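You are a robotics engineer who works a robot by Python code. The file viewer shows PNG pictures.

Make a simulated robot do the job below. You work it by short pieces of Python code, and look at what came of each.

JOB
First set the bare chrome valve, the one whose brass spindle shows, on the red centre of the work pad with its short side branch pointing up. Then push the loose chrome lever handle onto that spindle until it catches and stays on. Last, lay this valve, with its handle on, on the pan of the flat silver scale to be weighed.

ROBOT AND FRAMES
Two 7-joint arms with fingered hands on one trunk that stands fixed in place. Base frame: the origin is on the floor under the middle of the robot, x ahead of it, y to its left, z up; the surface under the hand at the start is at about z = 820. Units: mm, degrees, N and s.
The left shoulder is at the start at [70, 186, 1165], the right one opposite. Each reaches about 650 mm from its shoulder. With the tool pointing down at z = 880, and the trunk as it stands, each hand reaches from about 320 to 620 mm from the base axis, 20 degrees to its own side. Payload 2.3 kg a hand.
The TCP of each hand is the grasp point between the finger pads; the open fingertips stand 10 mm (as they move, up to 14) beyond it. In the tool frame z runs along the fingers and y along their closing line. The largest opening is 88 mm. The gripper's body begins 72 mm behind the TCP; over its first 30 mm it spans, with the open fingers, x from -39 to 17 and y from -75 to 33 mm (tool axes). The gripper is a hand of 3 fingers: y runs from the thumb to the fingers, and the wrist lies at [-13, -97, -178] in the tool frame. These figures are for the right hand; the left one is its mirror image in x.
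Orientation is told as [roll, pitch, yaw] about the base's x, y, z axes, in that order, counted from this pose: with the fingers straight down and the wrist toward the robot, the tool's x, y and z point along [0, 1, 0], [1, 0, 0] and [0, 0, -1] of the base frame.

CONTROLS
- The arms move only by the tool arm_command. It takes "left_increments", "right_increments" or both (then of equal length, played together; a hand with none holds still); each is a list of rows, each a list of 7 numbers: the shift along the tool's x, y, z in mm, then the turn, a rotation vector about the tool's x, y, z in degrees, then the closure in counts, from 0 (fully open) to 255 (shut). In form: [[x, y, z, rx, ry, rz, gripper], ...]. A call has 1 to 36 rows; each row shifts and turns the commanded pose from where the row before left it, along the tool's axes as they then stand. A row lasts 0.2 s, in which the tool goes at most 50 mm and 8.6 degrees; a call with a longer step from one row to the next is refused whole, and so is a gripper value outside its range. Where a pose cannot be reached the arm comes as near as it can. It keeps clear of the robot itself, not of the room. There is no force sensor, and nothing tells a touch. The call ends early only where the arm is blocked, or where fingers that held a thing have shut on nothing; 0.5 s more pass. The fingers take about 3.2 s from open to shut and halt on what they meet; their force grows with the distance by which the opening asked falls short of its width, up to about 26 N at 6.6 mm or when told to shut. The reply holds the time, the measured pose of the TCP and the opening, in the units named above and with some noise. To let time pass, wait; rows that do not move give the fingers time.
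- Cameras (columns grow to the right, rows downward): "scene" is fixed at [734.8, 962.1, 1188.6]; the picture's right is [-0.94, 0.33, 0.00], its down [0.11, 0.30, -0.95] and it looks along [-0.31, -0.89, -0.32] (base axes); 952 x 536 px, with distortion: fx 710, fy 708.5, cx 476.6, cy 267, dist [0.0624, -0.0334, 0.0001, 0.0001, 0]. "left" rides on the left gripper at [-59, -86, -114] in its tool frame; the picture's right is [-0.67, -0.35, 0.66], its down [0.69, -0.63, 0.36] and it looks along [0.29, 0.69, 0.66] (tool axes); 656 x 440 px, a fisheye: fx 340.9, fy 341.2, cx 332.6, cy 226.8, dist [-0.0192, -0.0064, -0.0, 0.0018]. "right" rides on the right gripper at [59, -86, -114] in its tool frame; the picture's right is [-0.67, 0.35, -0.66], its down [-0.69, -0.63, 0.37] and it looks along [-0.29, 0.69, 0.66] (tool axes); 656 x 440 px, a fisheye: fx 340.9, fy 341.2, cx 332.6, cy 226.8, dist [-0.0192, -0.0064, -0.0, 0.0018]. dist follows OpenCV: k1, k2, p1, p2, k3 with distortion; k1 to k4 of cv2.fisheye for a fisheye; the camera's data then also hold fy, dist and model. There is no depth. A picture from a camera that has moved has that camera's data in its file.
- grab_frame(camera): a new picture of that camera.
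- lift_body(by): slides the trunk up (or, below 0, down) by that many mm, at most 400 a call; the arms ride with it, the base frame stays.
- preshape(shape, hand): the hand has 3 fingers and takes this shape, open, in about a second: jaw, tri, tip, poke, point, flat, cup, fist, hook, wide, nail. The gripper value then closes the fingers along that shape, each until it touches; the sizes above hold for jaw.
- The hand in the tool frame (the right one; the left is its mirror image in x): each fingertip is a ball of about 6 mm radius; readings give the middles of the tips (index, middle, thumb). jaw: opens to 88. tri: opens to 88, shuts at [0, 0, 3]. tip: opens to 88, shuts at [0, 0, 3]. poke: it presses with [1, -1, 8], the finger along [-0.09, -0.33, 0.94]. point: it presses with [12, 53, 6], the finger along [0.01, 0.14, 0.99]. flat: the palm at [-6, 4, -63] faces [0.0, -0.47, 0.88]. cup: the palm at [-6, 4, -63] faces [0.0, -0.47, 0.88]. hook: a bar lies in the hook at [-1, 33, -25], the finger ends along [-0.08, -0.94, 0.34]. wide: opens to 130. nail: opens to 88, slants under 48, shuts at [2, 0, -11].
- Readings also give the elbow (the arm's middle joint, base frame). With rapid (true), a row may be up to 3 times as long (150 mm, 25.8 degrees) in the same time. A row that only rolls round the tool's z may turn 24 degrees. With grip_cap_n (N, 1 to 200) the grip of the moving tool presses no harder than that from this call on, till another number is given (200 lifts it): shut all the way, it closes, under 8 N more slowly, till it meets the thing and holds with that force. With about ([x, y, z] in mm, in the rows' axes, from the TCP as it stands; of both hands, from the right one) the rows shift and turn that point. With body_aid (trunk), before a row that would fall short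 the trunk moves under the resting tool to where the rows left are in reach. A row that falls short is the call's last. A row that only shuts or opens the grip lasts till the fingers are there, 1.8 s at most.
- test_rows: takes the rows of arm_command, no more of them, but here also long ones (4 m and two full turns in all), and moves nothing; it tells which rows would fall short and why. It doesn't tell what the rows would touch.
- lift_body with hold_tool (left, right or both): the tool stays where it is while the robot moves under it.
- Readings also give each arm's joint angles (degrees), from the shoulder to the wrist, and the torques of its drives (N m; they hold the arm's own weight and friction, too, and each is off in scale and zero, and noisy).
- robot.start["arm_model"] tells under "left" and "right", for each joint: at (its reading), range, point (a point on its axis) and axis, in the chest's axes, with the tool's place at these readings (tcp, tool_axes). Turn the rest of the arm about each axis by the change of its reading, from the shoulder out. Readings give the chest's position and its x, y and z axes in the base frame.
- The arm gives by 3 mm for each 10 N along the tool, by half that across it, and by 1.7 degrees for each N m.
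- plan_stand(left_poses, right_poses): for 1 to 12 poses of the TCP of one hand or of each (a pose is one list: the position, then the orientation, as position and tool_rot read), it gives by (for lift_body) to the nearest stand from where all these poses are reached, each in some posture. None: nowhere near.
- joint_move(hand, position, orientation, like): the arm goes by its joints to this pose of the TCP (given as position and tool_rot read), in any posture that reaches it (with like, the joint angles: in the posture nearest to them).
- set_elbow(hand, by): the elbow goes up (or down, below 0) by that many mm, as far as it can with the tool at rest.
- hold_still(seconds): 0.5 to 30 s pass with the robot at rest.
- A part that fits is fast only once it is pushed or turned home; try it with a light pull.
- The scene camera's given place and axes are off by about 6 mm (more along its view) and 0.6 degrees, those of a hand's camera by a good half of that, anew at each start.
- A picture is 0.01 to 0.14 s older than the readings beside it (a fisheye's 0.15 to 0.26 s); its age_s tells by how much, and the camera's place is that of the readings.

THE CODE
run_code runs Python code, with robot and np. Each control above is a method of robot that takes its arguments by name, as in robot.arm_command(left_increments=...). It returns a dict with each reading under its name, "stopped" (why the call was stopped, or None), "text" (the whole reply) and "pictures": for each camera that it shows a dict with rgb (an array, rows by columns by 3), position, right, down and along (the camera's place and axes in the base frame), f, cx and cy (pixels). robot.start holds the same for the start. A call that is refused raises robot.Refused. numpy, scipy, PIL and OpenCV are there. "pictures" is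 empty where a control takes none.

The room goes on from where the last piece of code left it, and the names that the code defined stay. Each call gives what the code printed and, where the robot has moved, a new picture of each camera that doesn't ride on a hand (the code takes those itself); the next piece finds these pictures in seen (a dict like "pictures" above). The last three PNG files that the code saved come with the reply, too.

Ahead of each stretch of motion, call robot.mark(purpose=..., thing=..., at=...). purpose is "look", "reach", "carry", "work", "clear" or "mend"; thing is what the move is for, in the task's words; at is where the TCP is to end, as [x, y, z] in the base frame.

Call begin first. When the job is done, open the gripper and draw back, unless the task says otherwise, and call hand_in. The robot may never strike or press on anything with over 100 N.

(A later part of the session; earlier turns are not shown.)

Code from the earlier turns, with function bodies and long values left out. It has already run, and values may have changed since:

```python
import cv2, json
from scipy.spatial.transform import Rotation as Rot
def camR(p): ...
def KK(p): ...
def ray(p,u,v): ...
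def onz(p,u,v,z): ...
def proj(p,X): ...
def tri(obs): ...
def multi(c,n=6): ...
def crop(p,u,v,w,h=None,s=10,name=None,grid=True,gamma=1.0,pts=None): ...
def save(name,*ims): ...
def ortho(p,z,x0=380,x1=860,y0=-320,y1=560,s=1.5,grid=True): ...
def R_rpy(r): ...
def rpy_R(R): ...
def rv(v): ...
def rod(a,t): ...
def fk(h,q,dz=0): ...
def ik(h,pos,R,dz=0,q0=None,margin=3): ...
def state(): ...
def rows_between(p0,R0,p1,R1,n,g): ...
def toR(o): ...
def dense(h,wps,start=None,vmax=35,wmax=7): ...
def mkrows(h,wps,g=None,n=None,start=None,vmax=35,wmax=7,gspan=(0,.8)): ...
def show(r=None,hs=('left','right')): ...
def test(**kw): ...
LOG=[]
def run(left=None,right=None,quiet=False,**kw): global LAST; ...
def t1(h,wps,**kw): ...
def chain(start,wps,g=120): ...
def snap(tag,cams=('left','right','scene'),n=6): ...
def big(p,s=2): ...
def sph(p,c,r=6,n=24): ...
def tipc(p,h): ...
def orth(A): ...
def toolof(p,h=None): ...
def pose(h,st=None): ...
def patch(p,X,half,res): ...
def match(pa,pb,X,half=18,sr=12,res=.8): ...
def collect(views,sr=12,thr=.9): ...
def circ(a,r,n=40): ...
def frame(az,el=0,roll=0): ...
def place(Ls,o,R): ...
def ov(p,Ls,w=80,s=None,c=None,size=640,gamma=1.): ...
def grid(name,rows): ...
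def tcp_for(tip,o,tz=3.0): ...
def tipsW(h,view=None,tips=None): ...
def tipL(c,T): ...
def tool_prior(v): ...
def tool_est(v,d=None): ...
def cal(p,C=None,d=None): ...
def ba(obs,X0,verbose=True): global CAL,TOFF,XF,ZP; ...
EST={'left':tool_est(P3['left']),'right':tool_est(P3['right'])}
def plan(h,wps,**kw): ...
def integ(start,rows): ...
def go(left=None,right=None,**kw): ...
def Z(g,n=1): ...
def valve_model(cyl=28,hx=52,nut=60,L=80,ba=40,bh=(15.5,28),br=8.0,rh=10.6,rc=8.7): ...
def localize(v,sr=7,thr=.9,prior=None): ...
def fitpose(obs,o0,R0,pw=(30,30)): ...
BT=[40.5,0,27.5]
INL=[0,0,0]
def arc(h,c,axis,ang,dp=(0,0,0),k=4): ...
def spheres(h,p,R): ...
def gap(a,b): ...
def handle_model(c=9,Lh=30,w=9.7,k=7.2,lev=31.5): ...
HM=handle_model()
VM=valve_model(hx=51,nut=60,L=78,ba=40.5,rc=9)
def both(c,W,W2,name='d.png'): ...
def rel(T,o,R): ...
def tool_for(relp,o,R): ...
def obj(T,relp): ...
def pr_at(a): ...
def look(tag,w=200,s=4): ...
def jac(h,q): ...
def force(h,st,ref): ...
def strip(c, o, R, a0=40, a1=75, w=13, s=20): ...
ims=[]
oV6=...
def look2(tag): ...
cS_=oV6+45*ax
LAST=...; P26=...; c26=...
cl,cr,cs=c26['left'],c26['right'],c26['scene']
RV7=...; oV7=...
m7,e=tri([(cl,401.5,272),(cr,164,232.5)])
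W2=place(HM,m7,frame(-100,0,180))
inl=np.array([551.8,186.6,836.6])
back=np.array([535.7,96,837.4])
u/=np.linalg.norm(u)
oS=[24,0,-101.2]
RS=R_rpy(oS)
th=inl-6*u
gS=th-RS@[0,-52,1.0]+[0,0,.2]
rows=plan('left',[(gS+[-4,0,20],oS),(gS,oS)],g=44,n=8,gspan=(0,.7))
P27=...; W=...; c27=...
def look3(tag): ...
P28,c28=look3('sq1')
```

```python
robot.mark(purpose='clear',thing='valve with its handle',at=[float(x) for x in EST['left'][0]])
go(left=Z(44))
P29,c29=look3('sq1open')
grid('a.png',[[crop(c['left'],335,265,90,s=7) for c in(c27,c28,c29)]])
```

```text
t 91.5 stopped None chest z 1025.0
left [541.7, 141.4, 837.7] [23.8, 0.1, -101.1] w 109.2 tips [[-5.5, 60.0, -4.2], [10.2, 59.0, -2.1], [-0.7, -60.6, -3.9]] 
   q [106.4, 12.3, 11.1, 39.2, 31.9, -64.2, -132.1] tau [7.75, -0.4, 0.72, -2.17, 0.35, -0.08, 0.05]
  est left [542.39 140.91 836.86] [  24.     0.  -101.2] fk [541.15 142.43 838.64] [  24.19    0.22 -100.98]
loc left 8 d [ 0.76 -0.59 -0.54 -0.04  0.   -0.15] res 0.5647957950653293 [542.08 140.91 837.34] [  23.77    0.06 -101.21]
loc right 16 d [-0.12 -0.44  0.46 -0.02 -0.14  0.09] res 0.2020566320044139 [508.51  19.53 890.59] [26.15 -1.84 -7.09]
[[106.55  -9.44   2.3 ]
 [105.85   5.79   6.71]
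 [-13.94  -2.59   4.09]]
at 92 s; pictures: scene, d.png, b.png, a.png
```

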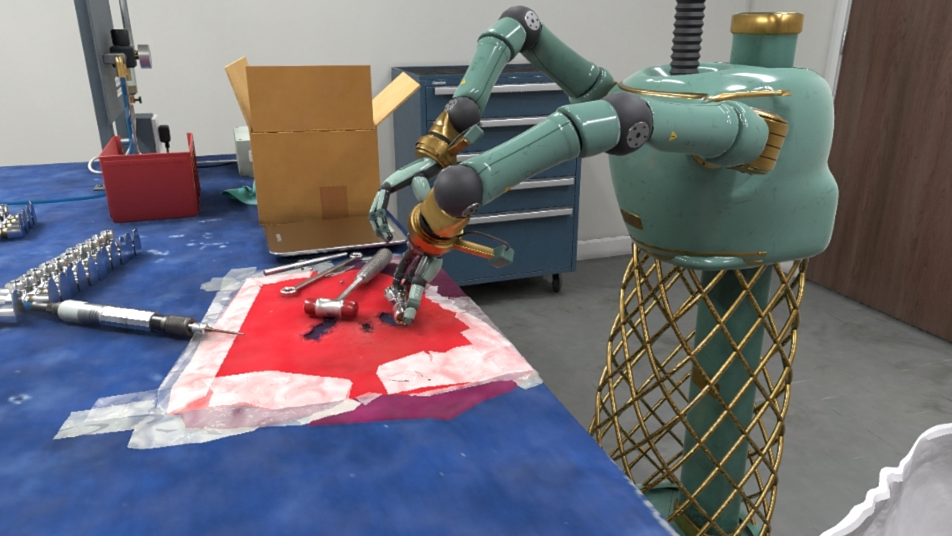

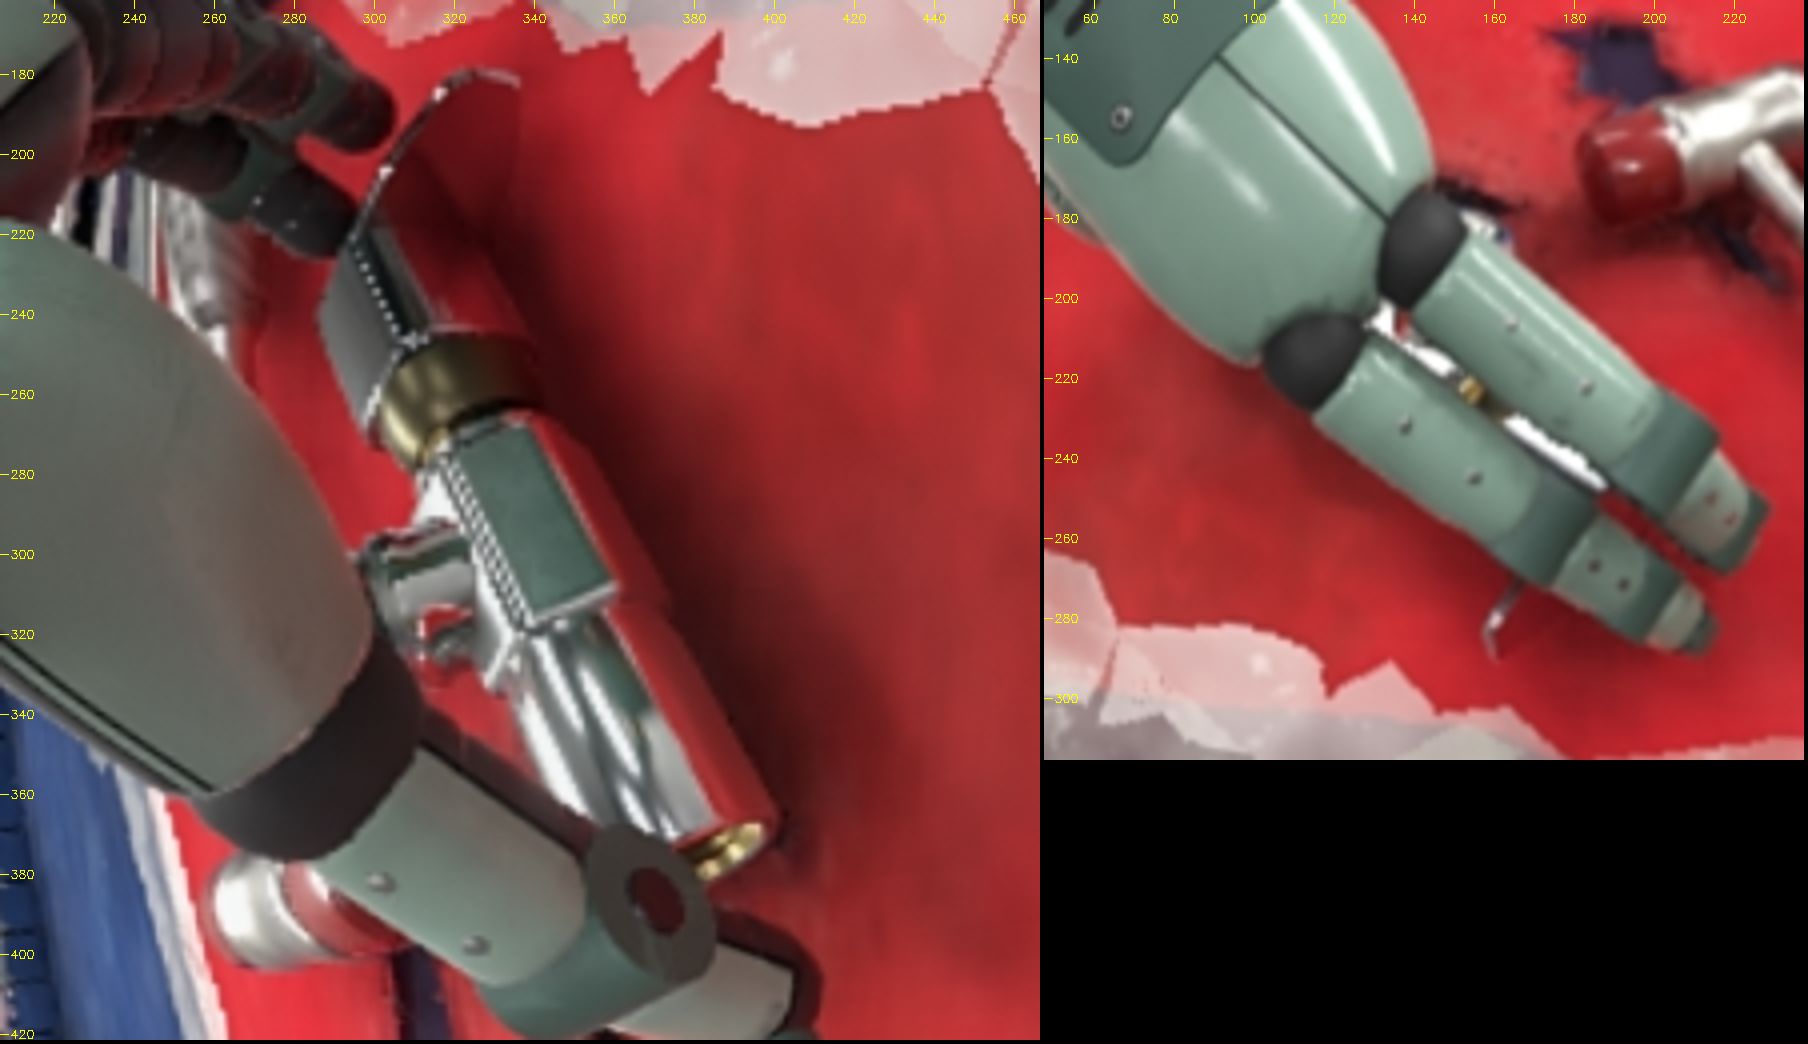

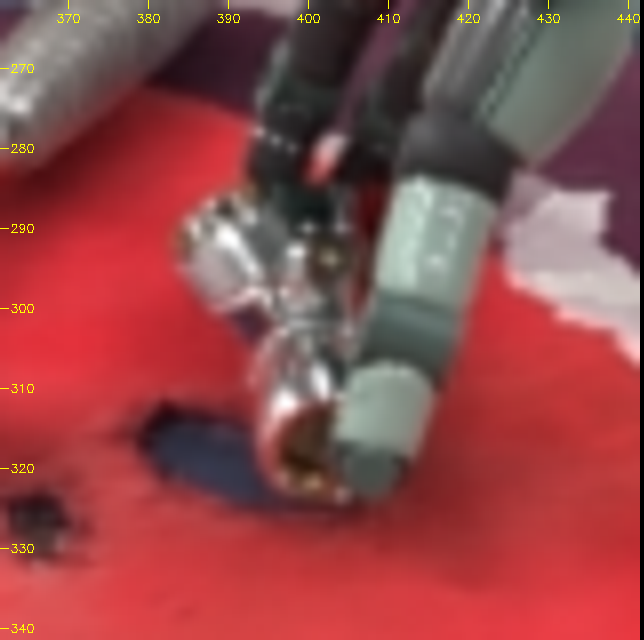

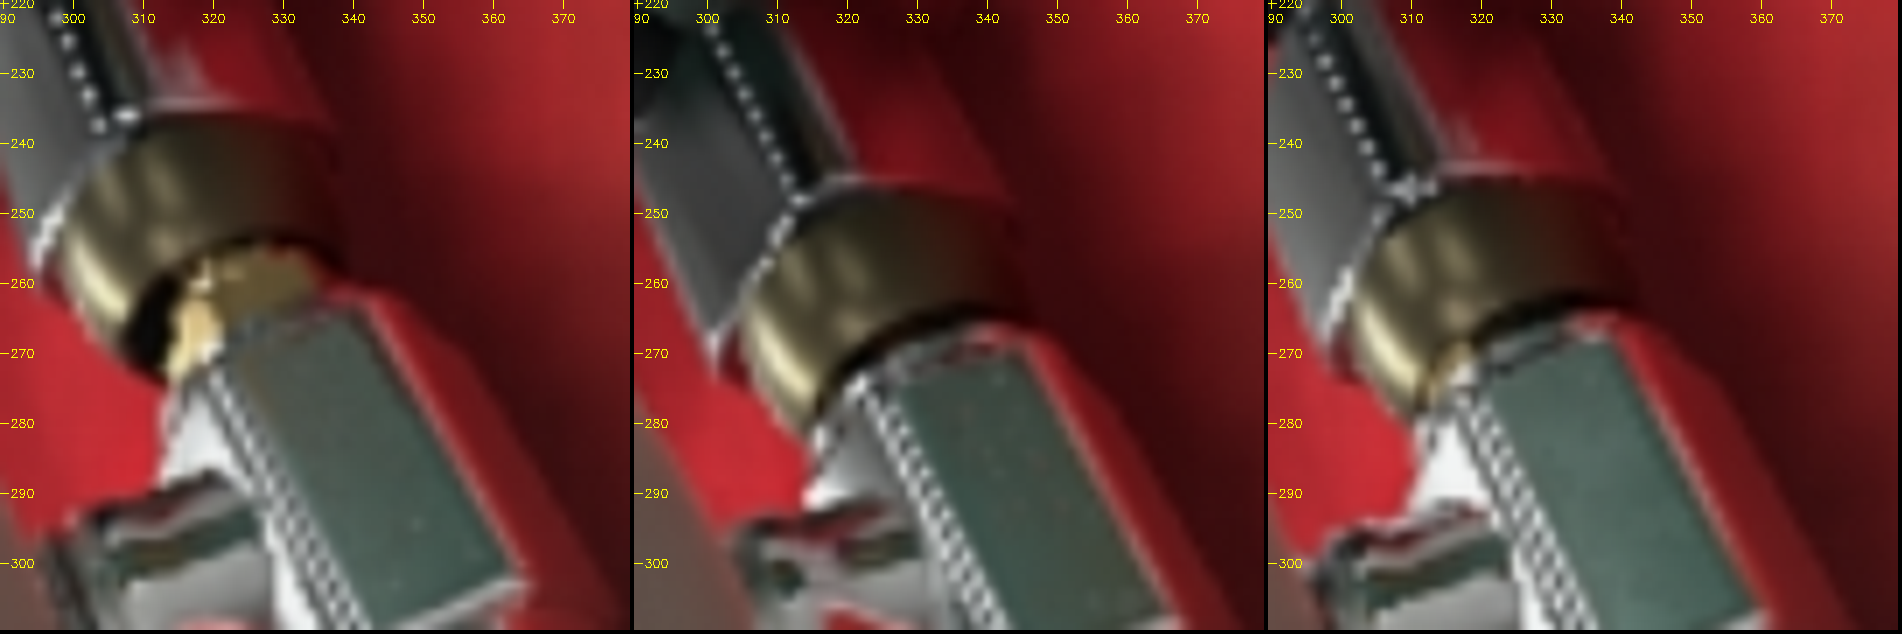

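```python
cl,cr,cs=c29['left'],c29['right'],c29['scene']
oV8,RV8=fitpose([(cl,INL,(383,378),1.2),(cs,INL,(401,317.5),1),(cl,[28,-9.18,-5.3],(361.5,308.5),.7),(cl,[28,-9.18,5.3],(338,319),.7),(cl,[48.5,-9.18,-5.3],(339,268),1),(cl,[48.5,-9.18,5.3],(317.5,274),1),(cr,[55,0,5],(155,223),2)],oV7,frame(-101,0,-30),pw=(10,3))
AH=57.3
def asm(o,R,hroll=180): 
    e=Rot.from_matrix(R).as_euler('xyz',degrees=True);return place(VM,o,R)+place(HM,o+R@[AH,0,0],frame(e[2],-e[1],hroll))
W=asm(oV8,RV8)
grid('d.png',[[ov(cl,W,260,s=4,c=cS_),ov(cr,W,190,s=4,c=cS_)]])
azA=Rot.from_matrix(RV8).as_euler('xyz',degrees=True)[2];FA=frame(azA);oA=np.r_[oV8[:2],837.0]
for lr,ll,pl_ in[(20,-26,-10),(20,-28,-12),(22,-26,-10),(24,-26,-10),(22,-28,-12)]:
    oR=[lr,0,azA+90];oL=[ll,pl_,azA+90];gR=tcp_for(oA+FA@[AH+16.5,0,0.5],oR);gL=tcp_for(oA+FA@[15,0,1.5],oL);print(lr,ll,pl_,gap((gL,R_rpy(oL)),(gR,R_rpy(oR))),ik('right',gR,R_rpy(oR),-140,LAST['right_joint angles']))
```

```text
o [555.88 184.2  834.82] az -106.5 el 6.1 roll -29.9 res [-1.17  1.43  0.15  1.31  0.74 -1.81 -0.75 -0.99  1.16 -0.55 -0.45  3.28 -0.41 -0.58]
20 -26 -10 8.178263905814958 (array([ 97.01, -20.  ,  62.9 ,  38.6 , -99.16, -52.38,  93.58]), np.float64(0.0033022148715576897))
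20 -28 -12 15.109560292419353 (array([ 97.01, -20.  ,  62.9 ,  38.6 , -99.16, -52.38,  93.58]), np.float64(0.0033022148715576897))
22 -26 -10 12.357161057377226 (array([101.63, -20.  ,  52.39,  43.18, -90.1 , -45.87,  98.41]), np.float64(0.0016026584117097725))
24 -26 -10 16.579315900697317 (array([104.69, -20.  ,  46.23,  47.07, -85.89, -40.66, 102.66]), np.float64(0.0010830087511721686))
22 -28 -12 19.203575089758623 (array([101.63, -20.  ,  52.39,  43.18, -90.1 , -45.87,  98.41]), np.float64(0.0016026584117097725))
at 92 s; pictures: d.png
```

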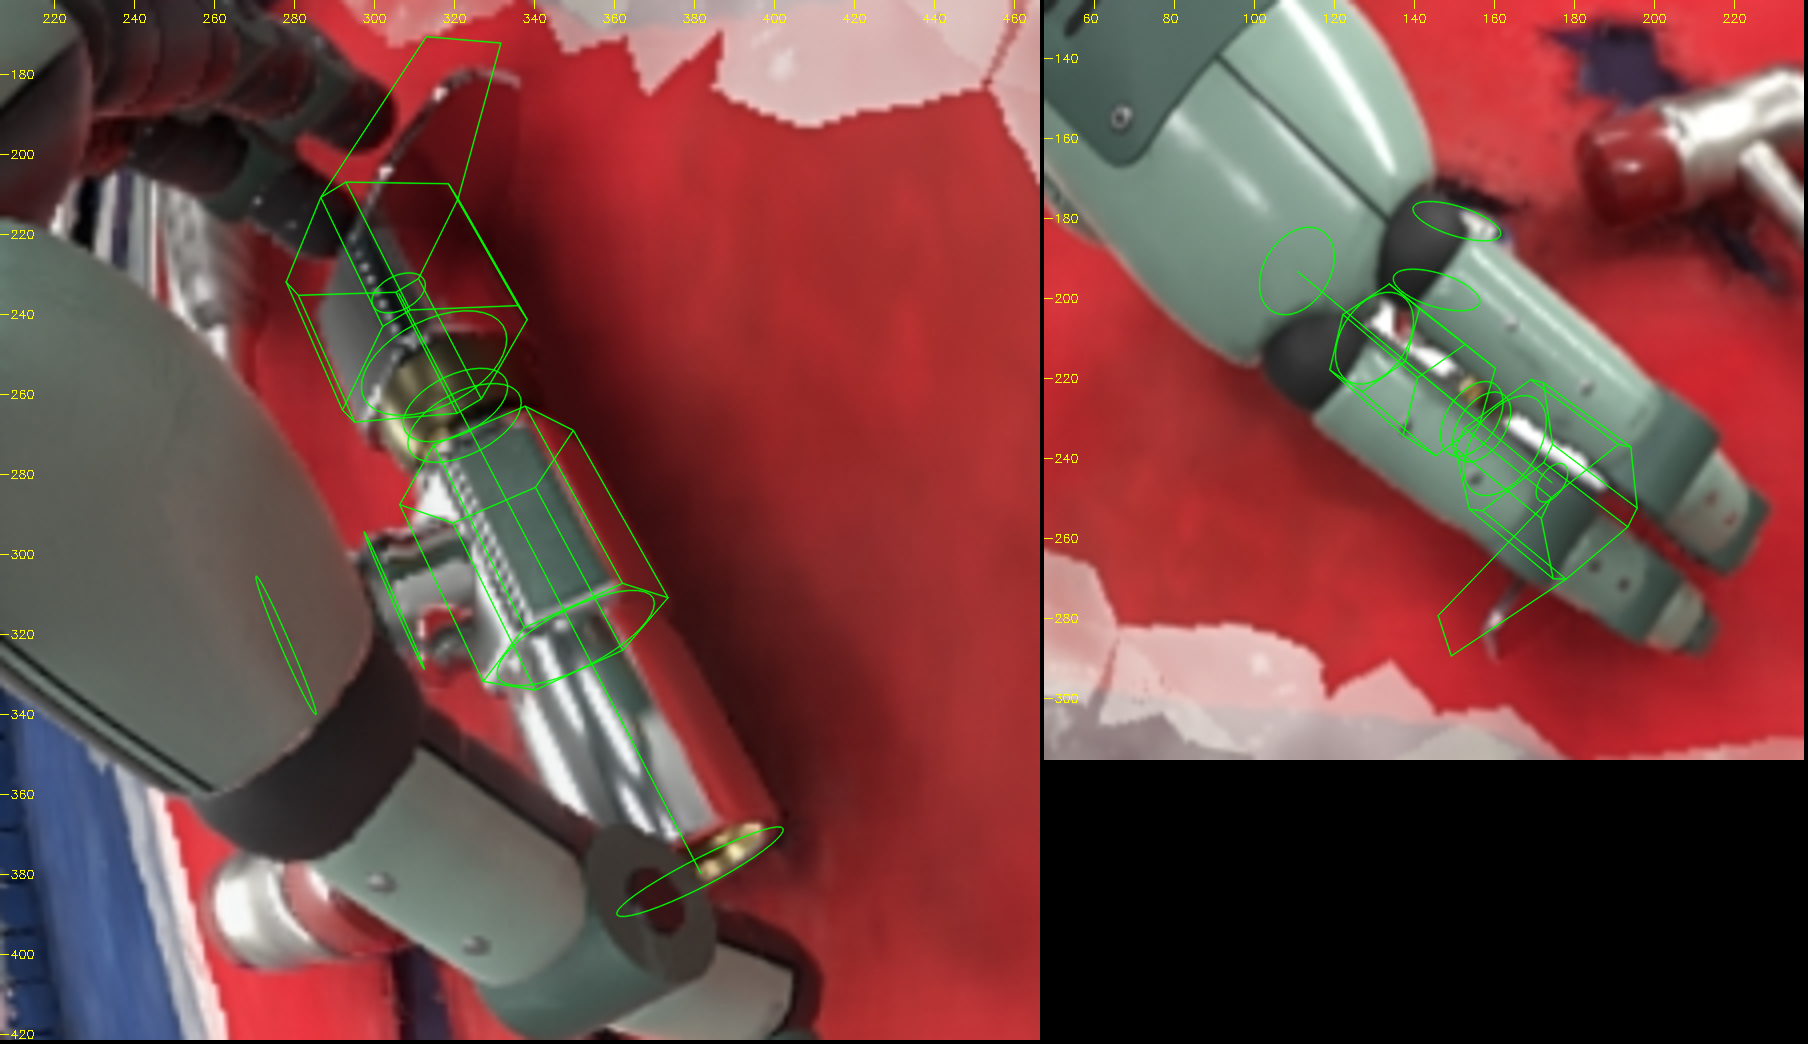

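```python
oA=np.array([555,185,837.]);FA=frame(-102.5)
oR=[22,0,-12.5];oL=[-27,-10,-14];gR=tcp_for(oA+FA@[AH+16.5,0,0.5],oR);gL=tcp_for(oA+FA@[15,0,1.5],oL)
EST['right']=tool_est(P29['right']);pL,RL=EST['left']
rl=plan('left',[(pL+[-6,0,26],RL),([546,160,880],[0,-6,-58]),(gL+[0,10,30],oL)],g=183,vmax=20,gspan=(0.25,1))
n=len(rl);rr=Z(150,n-9)+plan('right',[([528,80,878],[24,-1,-10]),(gR+[0,0,26],oR)],n=9)
gs=[round(gap(integ(EST['left'],rl[:i]),integ(EST['right'],rr[:i]))) for i in range(len(rl)+1)];print(gs)
exl=chain(integ(EST['left'],rl),[(gL,oL,2)],183);exr=chain(integ(EST['right'],rr),[(gR,oR,2)],150)
if min(gs)>10 and test(left=rl+exl,right=rr+exr):
    robot.mark(purpose='reach',thing='lever handle on the valve, and the valve to steady it',at=[float(x) for x in gR])
    go(left=rl,right=rr)
    P30=snap('pre3')
    for h in('left','right'): localize(P30[h])
    c30={k:cal(v) for k,v in P30.items()}
    grid('a.png',[[ov(c30['left'],[],220,s=4,c=cS_),ov(c30['right'],[],220,s=4,c=cS_)]]);save('b.png',ov(c30['scene'],[],64,s=10,c=cS_))
```

```text
[86, 84, 80, 77, 77, 78, 81, 85, 90, 96, 99, 97, 92, 87, 71, 56, 40, 30, 26]
every row is in reach
left fingertips at the last pose, as now bent (base frame): [[607.0, 155.0, 857.0], [610.0, 167.0, 849.0], [493.0, 187.0, 834.0]]
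right fingertips at the last pose, as now bent (base frame): [[563.0, 113.0, 838.0], [560.0, 99.0, 833.0], [514.0, 118.0, 838.0]]
t 96.3 stopped None chest z 1024.6
left [550.3, 181.2, 872.0] [-27.2, -9.7, -13.9] w 37.0 tips [[-4.8, 24.4, 2.6], [9.3, 24.0, 2.3], [-0.5, -24.7, 2.1]] 
   q [120.4, 21.3, 3.3, 65.2, 56.6, -38.4, -68.6] tau [8.17, -1.04, 0.93, -1.89, 0.32, -0.07, -0.01]
right [539.3, 113.2, 865.1] [21.7, 0.0, -12.5] w 35.2 tips [[5.0, 24.4, 3.8], [-11.6, 24.8, 3.1], [0.0, -24.8, 2.3]] 
   q [109.4, -21.2, 43.1, 43.9, -71.5, -40.3, 88.7] tau [9.54, 1.59, 1.02, -2.34, -0.18, 0.21, -0.03]
  est left [551.63 181.79 871.13] [-27. -10. -14.] fk [549.64 181.61 873.98] [-26.85  -9.98 -13.85]
  est right [538.78 111.85 866.28] [ 22.    0.  -12.5] fk [537.14 112.4  868.39] [ 22.03  -0.32 -12.56]
loc left 9 d [-0.22  0.37  0.59  0.01  0.02  0.11] res 0.27692736022137865 [549.39 182.11 872.21] [-27.15  -9.64 -13.75]
loc right 8 d [-1.    0.15  0.3  -0.04  0.03 -0.03] res 0.3598062602655432 [538.35 113.19 865.58] [ 21.75   0.   -12.47]
at 96 s; pictures: scene, a.png, b.png
```

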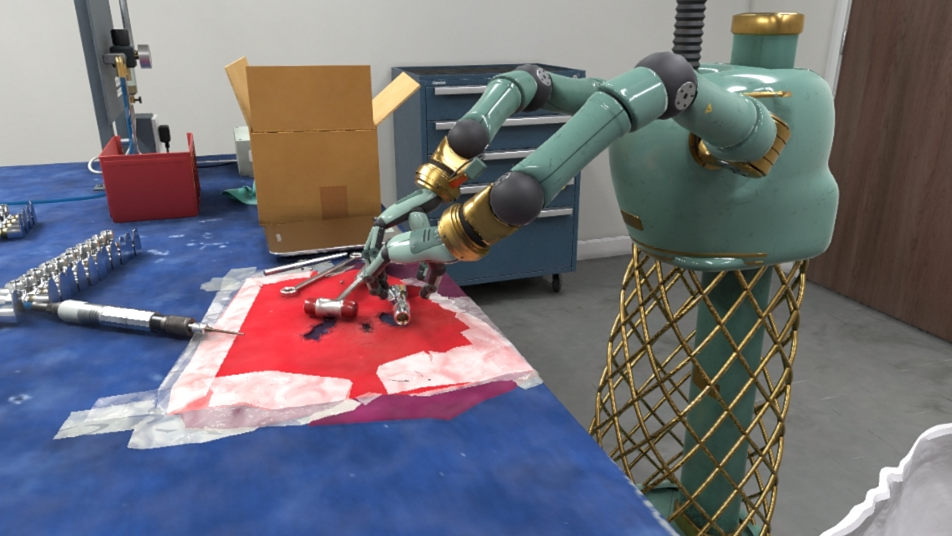

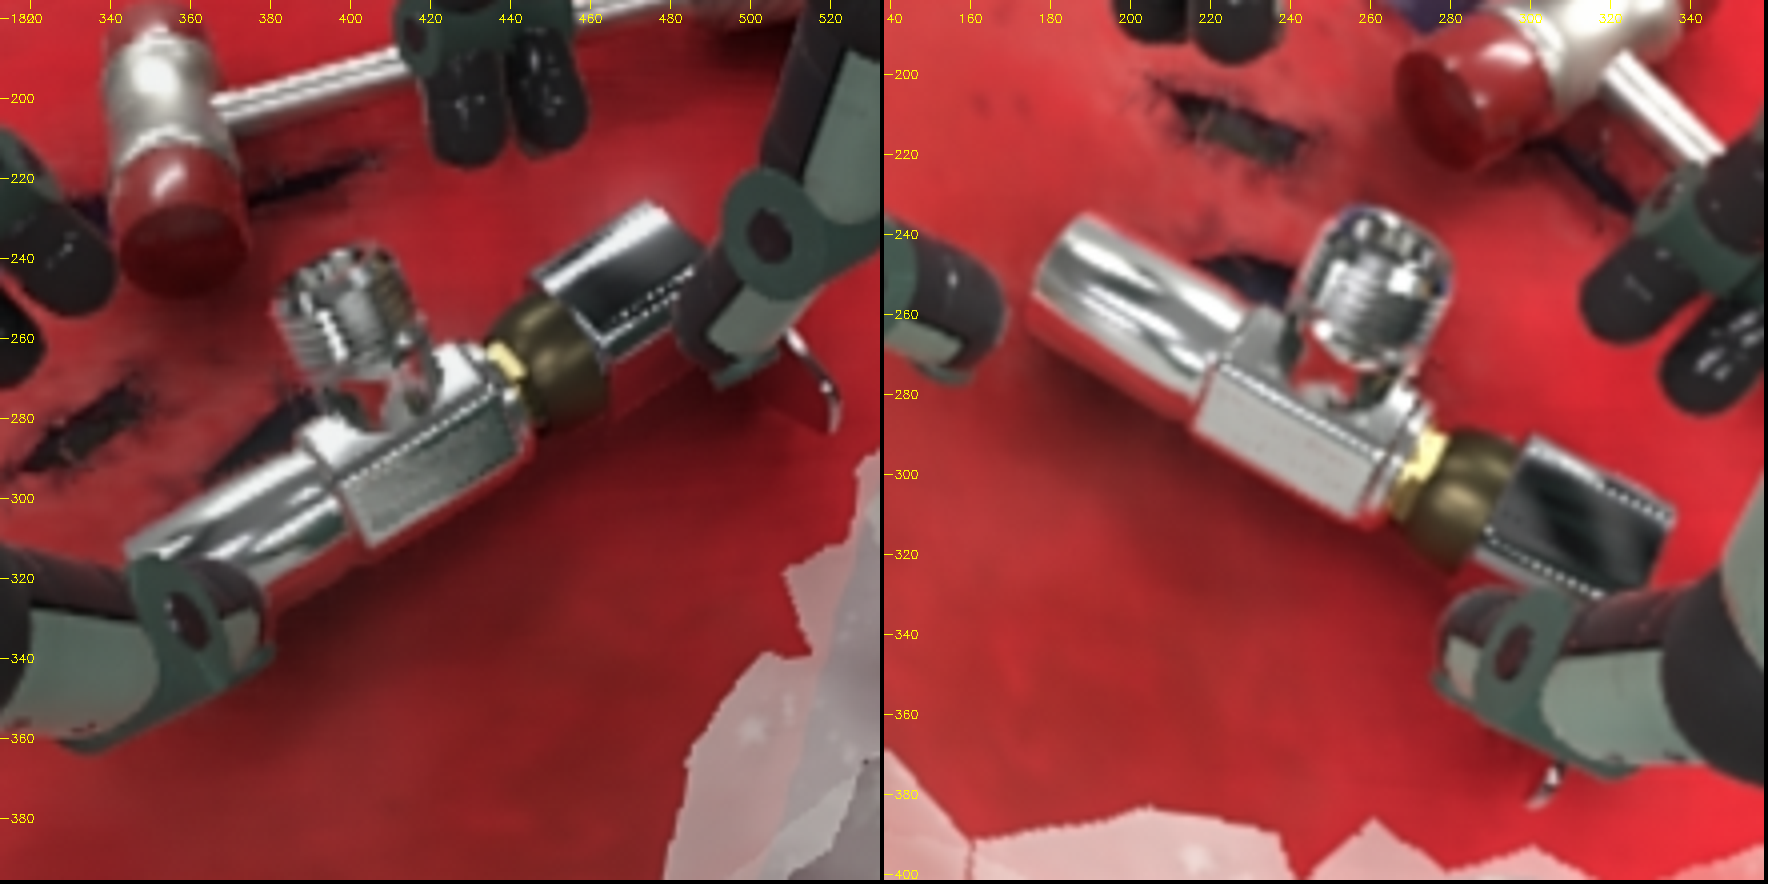

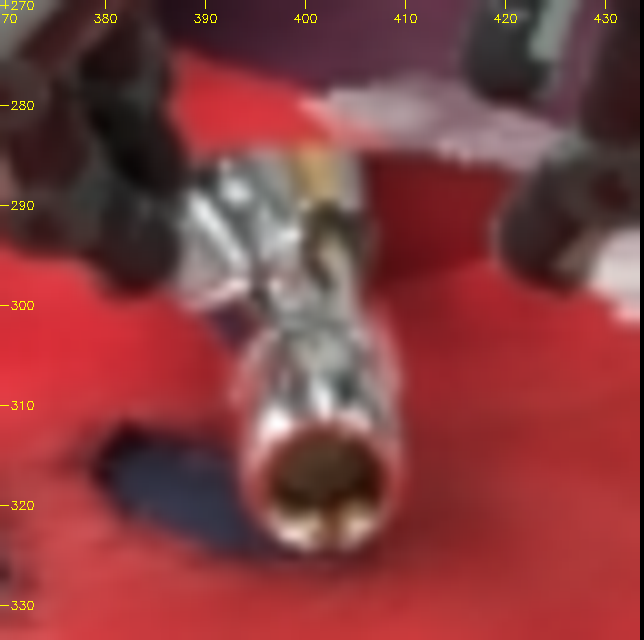

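```python
cl,cr,cs=c30['left'],c30['right'],c30['scene']
oV9,RV9=fitpose([(cs,INL,(401.7,317.8),.7),(cl,[28,-9.18,-5.3],(405,312),.7),(cr,[28,-9.18,-5.3],(215.5,288),.7),(cl,BT,(397.5,243),1.5),(cr,BT,(266,240),1.5),(cl,[AH,0,0],(442,271.5),1.5),(cr,[AH,0,0],(275.5,302),1.),(cr,INL,(183,249),1.5)],oA,frame(-102.5,0,-30),pw=(10,2))
print(tri([(cl,475,225.5),(cr,335.5,310.5)]),tri([(cl,445,243.5),(cr,301,290)]))
W=asm(oV9,RV9)
grid('d.png',[[ov(cl,W,220,s=4,c=cS_),ov(cr,W,220,s=4,c=cS_)]])
def gapm(c,o,R):
    im=strip(c,o,R,36,72);f=im.astype(float)
    band=f[190:250].mean(0);yel=band[:,0]-band[:,2];gy=np.gradient(cv2.GaussianBlur(yel[None],(0,0),3)[0])
    i=230+np.argmax(gy[230:480]);j=i+30+np.argmin(gy[i+30:i+230]);print('gap',36+i/20,36+j/20,(j-i)/20)
    im=im.copy();im[:,i]=[0,255,0];im[:,j]=[0,255,0];return im
g30=gapm(cr,oV9,RV9);save('a.png',g30,ims[2])
```

```text
o [555.6  184.89 836.72] az -102.0 el 1.4 roll -29.9 res [-0.35 -0.32  0.46  0.09  0.23  0.74 -2.08 -0.61  0.61  1.45 -0.04 -0.24 -1.14 -0.36  0.29 -1.02]
(array([544.42,  98.78, 848.79]), [0.05475273362864373, 0.054752733628578625]) (array([550.54, 118.19, 846.73]), [0.10577455729203916, 0.10577455729204216])
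gap 53.8 57.45 3.65
at 96 s; pictures: d.png, a.png
```

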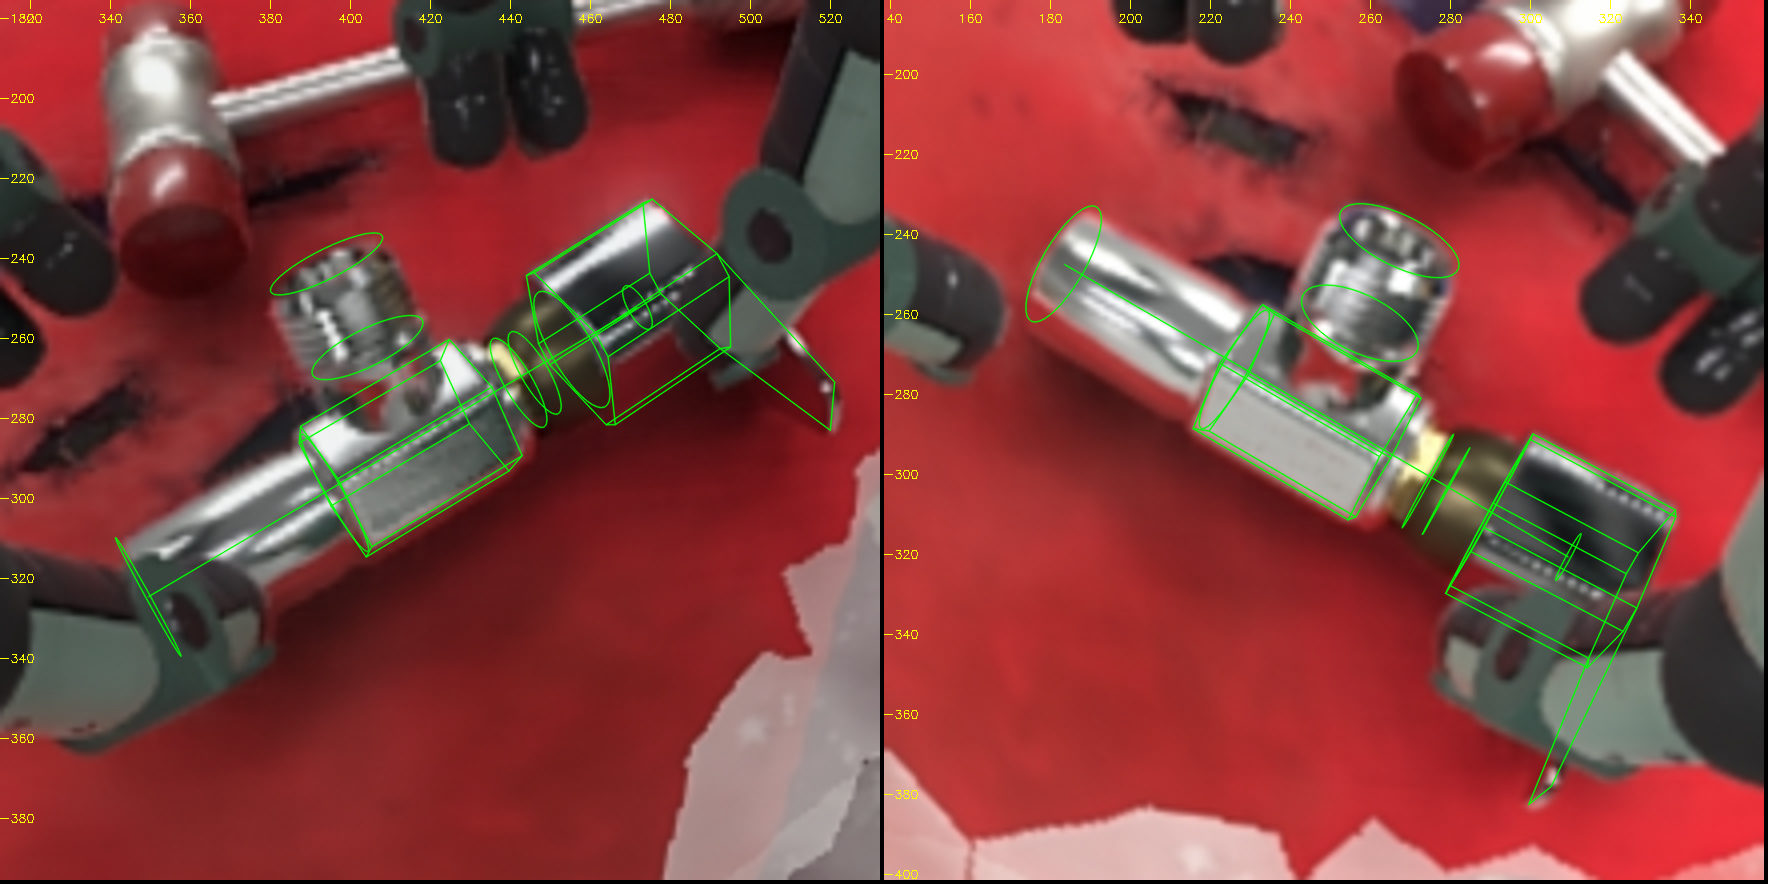

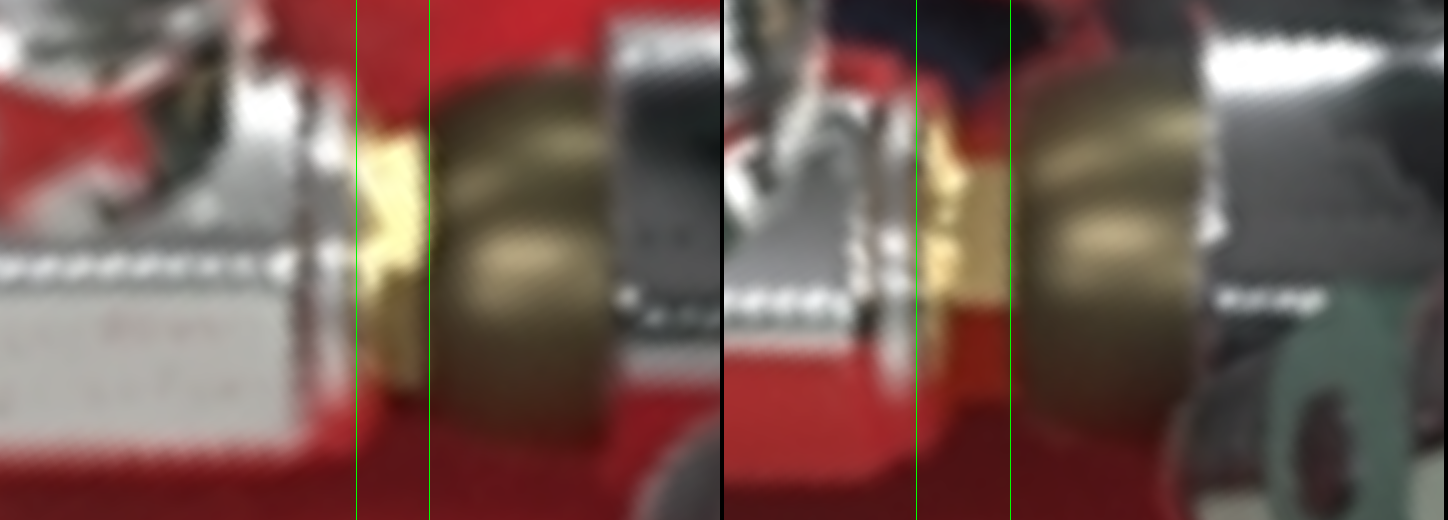

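```python
EST['left']=tool_est(P30['left']);EST['right']=tool_est(P30['right'])
ax=frame(-102)[:,0]
oR=[23,0,-12];oL=[-27,-8,-13];gR=tcp_for(oV9+RV9@[AH+16.5,0,0]+[0,0,-0.1],oR)+[0.5,0,0];gL=tcp_for(oV9+RV9@[15,0,0]+[0,0,1.2],oL)+[1,0,0]
print(gL,gR,gap((gL,R_rpy(oL)),(gR,R_rpy(oR))))
rl=plan('left',[(gL,oL)],n=6);rr=plan('right',[(gR,oR)],n=6)
if test(left=rl,right=rr):
    robot.mark(purpose='reach',thing='lever handle on the valve, and the valve to steady it',at=[float(x) for x in gR])
    go(left=rl,right=rr);REF3=LOG[-1]
    P31=snap('at3')
    for h in('left','right'): localize(P31[h])
    c31={k:cal(v) for k,v in P31.items()}
    for h in('left','right'):
        T=c31[h]['tool'][0]+np.array(LAST[h+'_fingertips'])@c31[h]['tool'][1].T;print((T-oV9)@frame(-102,1.4))
    W=asm(oV9,RV9)
    grid('d.png',[[ov(c31['left'],W,240,s=4,c=cS_),ov(c31['right'],W,240,s=4,c=cS_)]])
```

```text
[553.43 171.63 840.94] [540.53 111.57 841.22] 16.143112867005996
every row is in reach
left fingertips at the last pose, as now bent (base frame): [[577.0, 160.0, 843.0], [581.0, 172.0, 837.0], [531.0, 176.0, 835.0]]
right fingertips at the last pose, as now bent (base frame): [[565.0, 112.0, 840.0], [562.0, 98.0, 835.0], [516.0, 116.0, 839.0]]
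t 98.0 stopped None chest z 1024.6
left [555.6, 172.6, 840.3] [-26.7, -8.3, -13.0] w 37.0 tips [[-4.8, 24.4, 2.6], [9.3, 24.0, 2.3], [-0.5, -24.7, 2.1]] 
   q [114.7, 20.0, 5.9, 62.9, 57.9, -35.3, -69.7] tau [7.83, -0.27, 1.0, -1.82, 0.33, -0.08, 0.0]
right [541.0, 111.7, 841.6] [23.1, 0.0, -11.9] w 35.2 tips [[5.0, 24.4, 3.8], [-11.6, 24.8, 3.1], [0.0, -24.8, 2.3]] 
   q [106.4, -21.1, 39.8, 44.8, -73.4, -35.3, 91.9] tau [9.75, 1.09, 0.9, -2.08, -0.2, 0.25, 0.02]
  est left [553.43 171.63 840.94] [-27.  -8. -13.] fk [553.68 171.11 842.99] [-26.61  -8.57 -13.13]
  est right [540.53 111.57 841.22] [ 23.   0. -12.] fk [539.6  111.01 844.37] [ 23.29  -0.33 -11.99]
loc left 6 d [-1.01  0.85  2.9   0.08  0.05 -0.  ] res 0.7524375773249687 [553.75 173.03 842.45] [-26.71  -8.2  -13.01]
loc right 9 d [-1.3  -0.49  1.12 -0.02 -0.06  0.  ] res 0.28800026118094024 [540.08 111.43 842.8 ] [ 23.08  -0.05 -11.89]
[[ 18.08  24.73   8.61]
 [  5.22  25.42   2.86]
 [ 12.96 -23.58   0.26]]
[[ 69.04  24.47   2.89]
 [ 84.43  24.91  -3.35]
 [ 74.3  -24.72   2.13]]
at 98 s; pictures: scene, d.png
```

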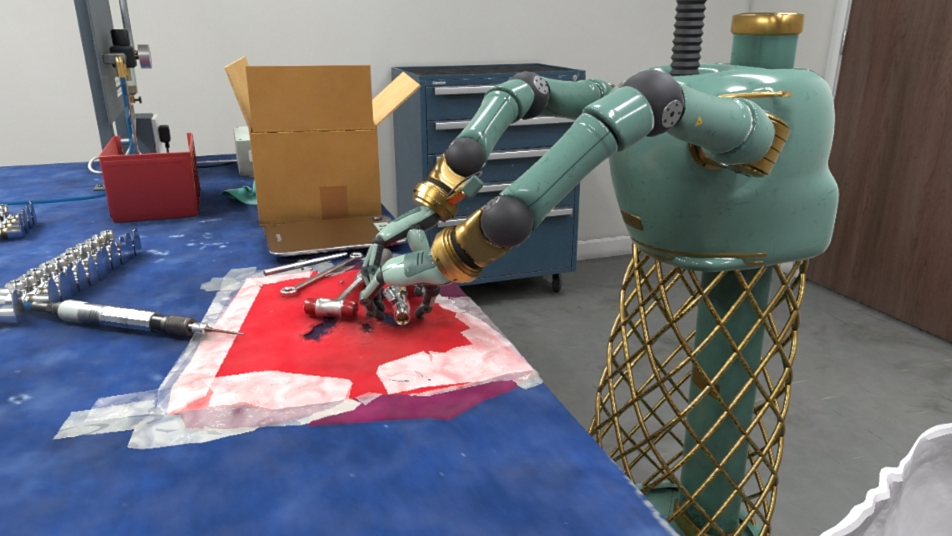

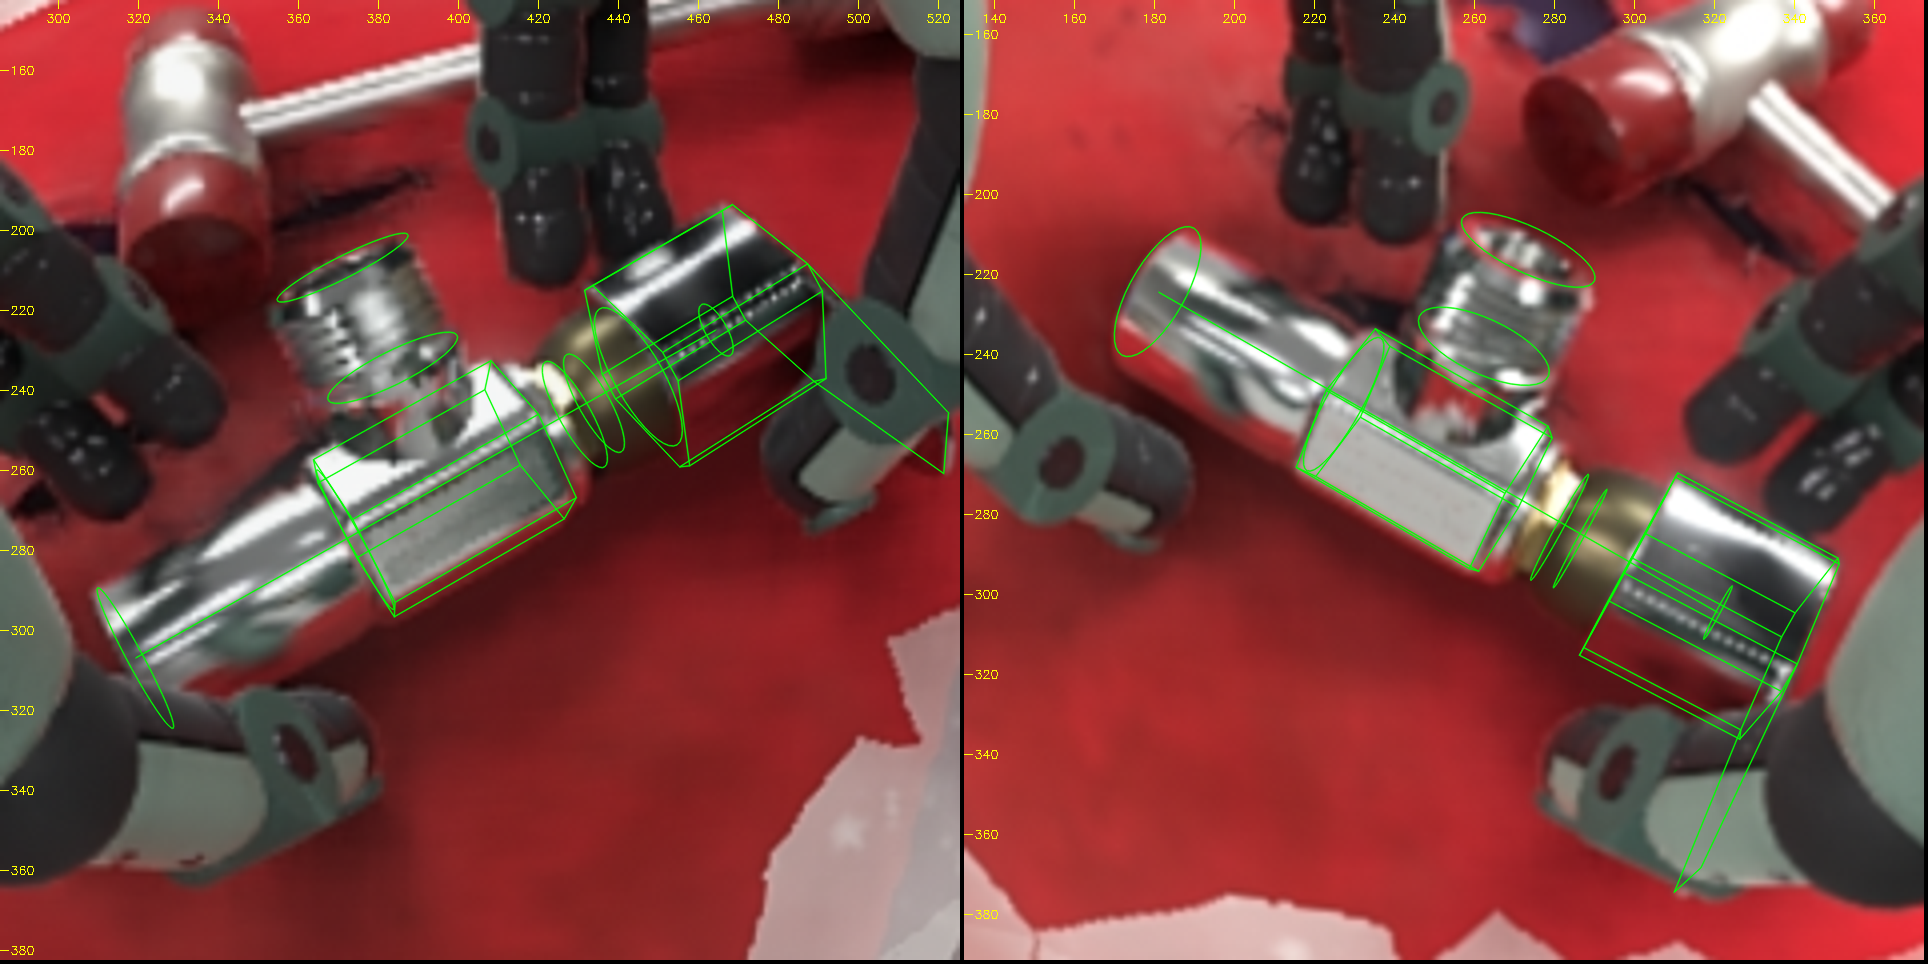

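```python
rl=plan('left',[(EST['left'][0]+[0,-.5,-1],None)],n=1,g=190)+Z(255);rr=plan('right',[(EST['right'][0]+[0.2,0,-1],None)],n=1,g=165)+Z(255)
go(left=rl,right=rr,grip_cap_n=14);REF4=LOG[-1]
P32=snap('grip3',cams=('left','right'))
robot.mark(purpose='work',thing='light pull on the lever handle to check the catch',at=[float(x) for x in EST['right'][0]+4*ax])
go(right=plan('right',[(EST['right'][0]+4*ax,None)],n=3)+Z(255))
for h in('left','right'): print(h,force(h,LAST,REF3),force(h,LAST,REF4))
P33=snap('pull3')
for P_ in(P32,P33):
    for h in('left','right'): localize(P_[h])
c32={k:cal(v) for k,v in P32.items()};c33={k:cal(v) for k,v in P33.items()}
grid('d.png',[[ov(c33['left'],[],240,s=4,c=cS_),ov(c33['right'],[],240,s=4,c=cS_)]])
save('a.png',gapm(c32['right'],oV9,RV9),gapm(c33['right'],oV9,RV9))
```

```text
t 99.8 stopped None chest z 1024.6
left [555.3, 172.6, 839.8] [-26.8, -8.3, -13.0] w 15.2 tips [[-5.1, 12.2, 3.3], [10.1, 12.7, 2.8], [0.0, -13.7, 2.4]] 
   q [114.6, 20.1, 6.0, 62.9, 57.9, -35.3, -69.8] tau [7.95, -1.13, 0.71, -2.3, 0.26, -0.07, 0.06]
right [539.5, 110.8, 841.7] [23.1, 0.0, -12.0] w 16.7 tips [[3.8, 12.4, 2.2], [-10.4, 13.9, 3.5], [-0.2, -15.7, 2.5]] 
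   q [106.4, -21.1, 39.7, 45.0, -73.5, -35.2, 92.2] tau [10.0, 1.6, 0.75, -2.2, -0.23, 0.32, 0.02]
  est left [553.43 171.13 839.94] [-27.  -8. -13.] fk [553.49 171.19 842.44] [-26.68  -8.57 -13.13]
  est right [540.73 111.57 840.22] [ 23.   0. -12.] fk [539.19 110.99 843.56] [ 23.31  -0.27 -12.04]
t 100.7 stopped None chest z 1024.6
right [538.4, 107.5, 841.0] [23.2, 0.0, -11.8] w 16.6 tips [[5.6, 12.9, 2.4], [-10.4, 13.9, 3.5], [1.4, -15.4, 1.3]] 
   q [107.9, -20.2, 38.7, 48.2, -74.2, -33.6, 94.5] tau [8.48, 2.41, -1.12, -1.66, -0.27, -1.41, -0.16]
  est right [539.9  107.66 840.22] [ 23.   0. -12.] fk [538.06 107.08 843.44] [ 23.53  -0.36 -11.97]
left [ 3.04  3.71 -1.65] [ 3.24  3.3  -2.24]
right [-2.62 -7.77 -1.21] [-3.3  -7.86 -1.27]
loc left 7 d [-1.14  1.    1.98  0.04  0.02  0.05] res 0.6418688072155021 [553.36 173.16 841.03] [-26.81  -8.24 -12.96]
loc right 11 d [-0.31 -0.18  0.17 -0.03 -0.01 -0.02] res 0.458419043531336 [540.2  111.19 841.22] [ 23.09  -0.02 -11.98]
loc left 6 d [-0.36  1.37  1.14  0.1   0.04  0.03] res 0.8734296920683562 [553.33 171.8  840.9 ] [-26.92  -8.13 -13.22]
loc right 11 d [-0.01  1.39  0.07 -0.05  0.04 -0.05] res 0.3471624684150783 [539.25 108.69 841.35] [ 23.16  -0.   -11.9 ]
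gap 52.95 54.85 1.9
gap 54.5 56.35 1.85
at 101 s; pictures: scene, d.png, a.png
```

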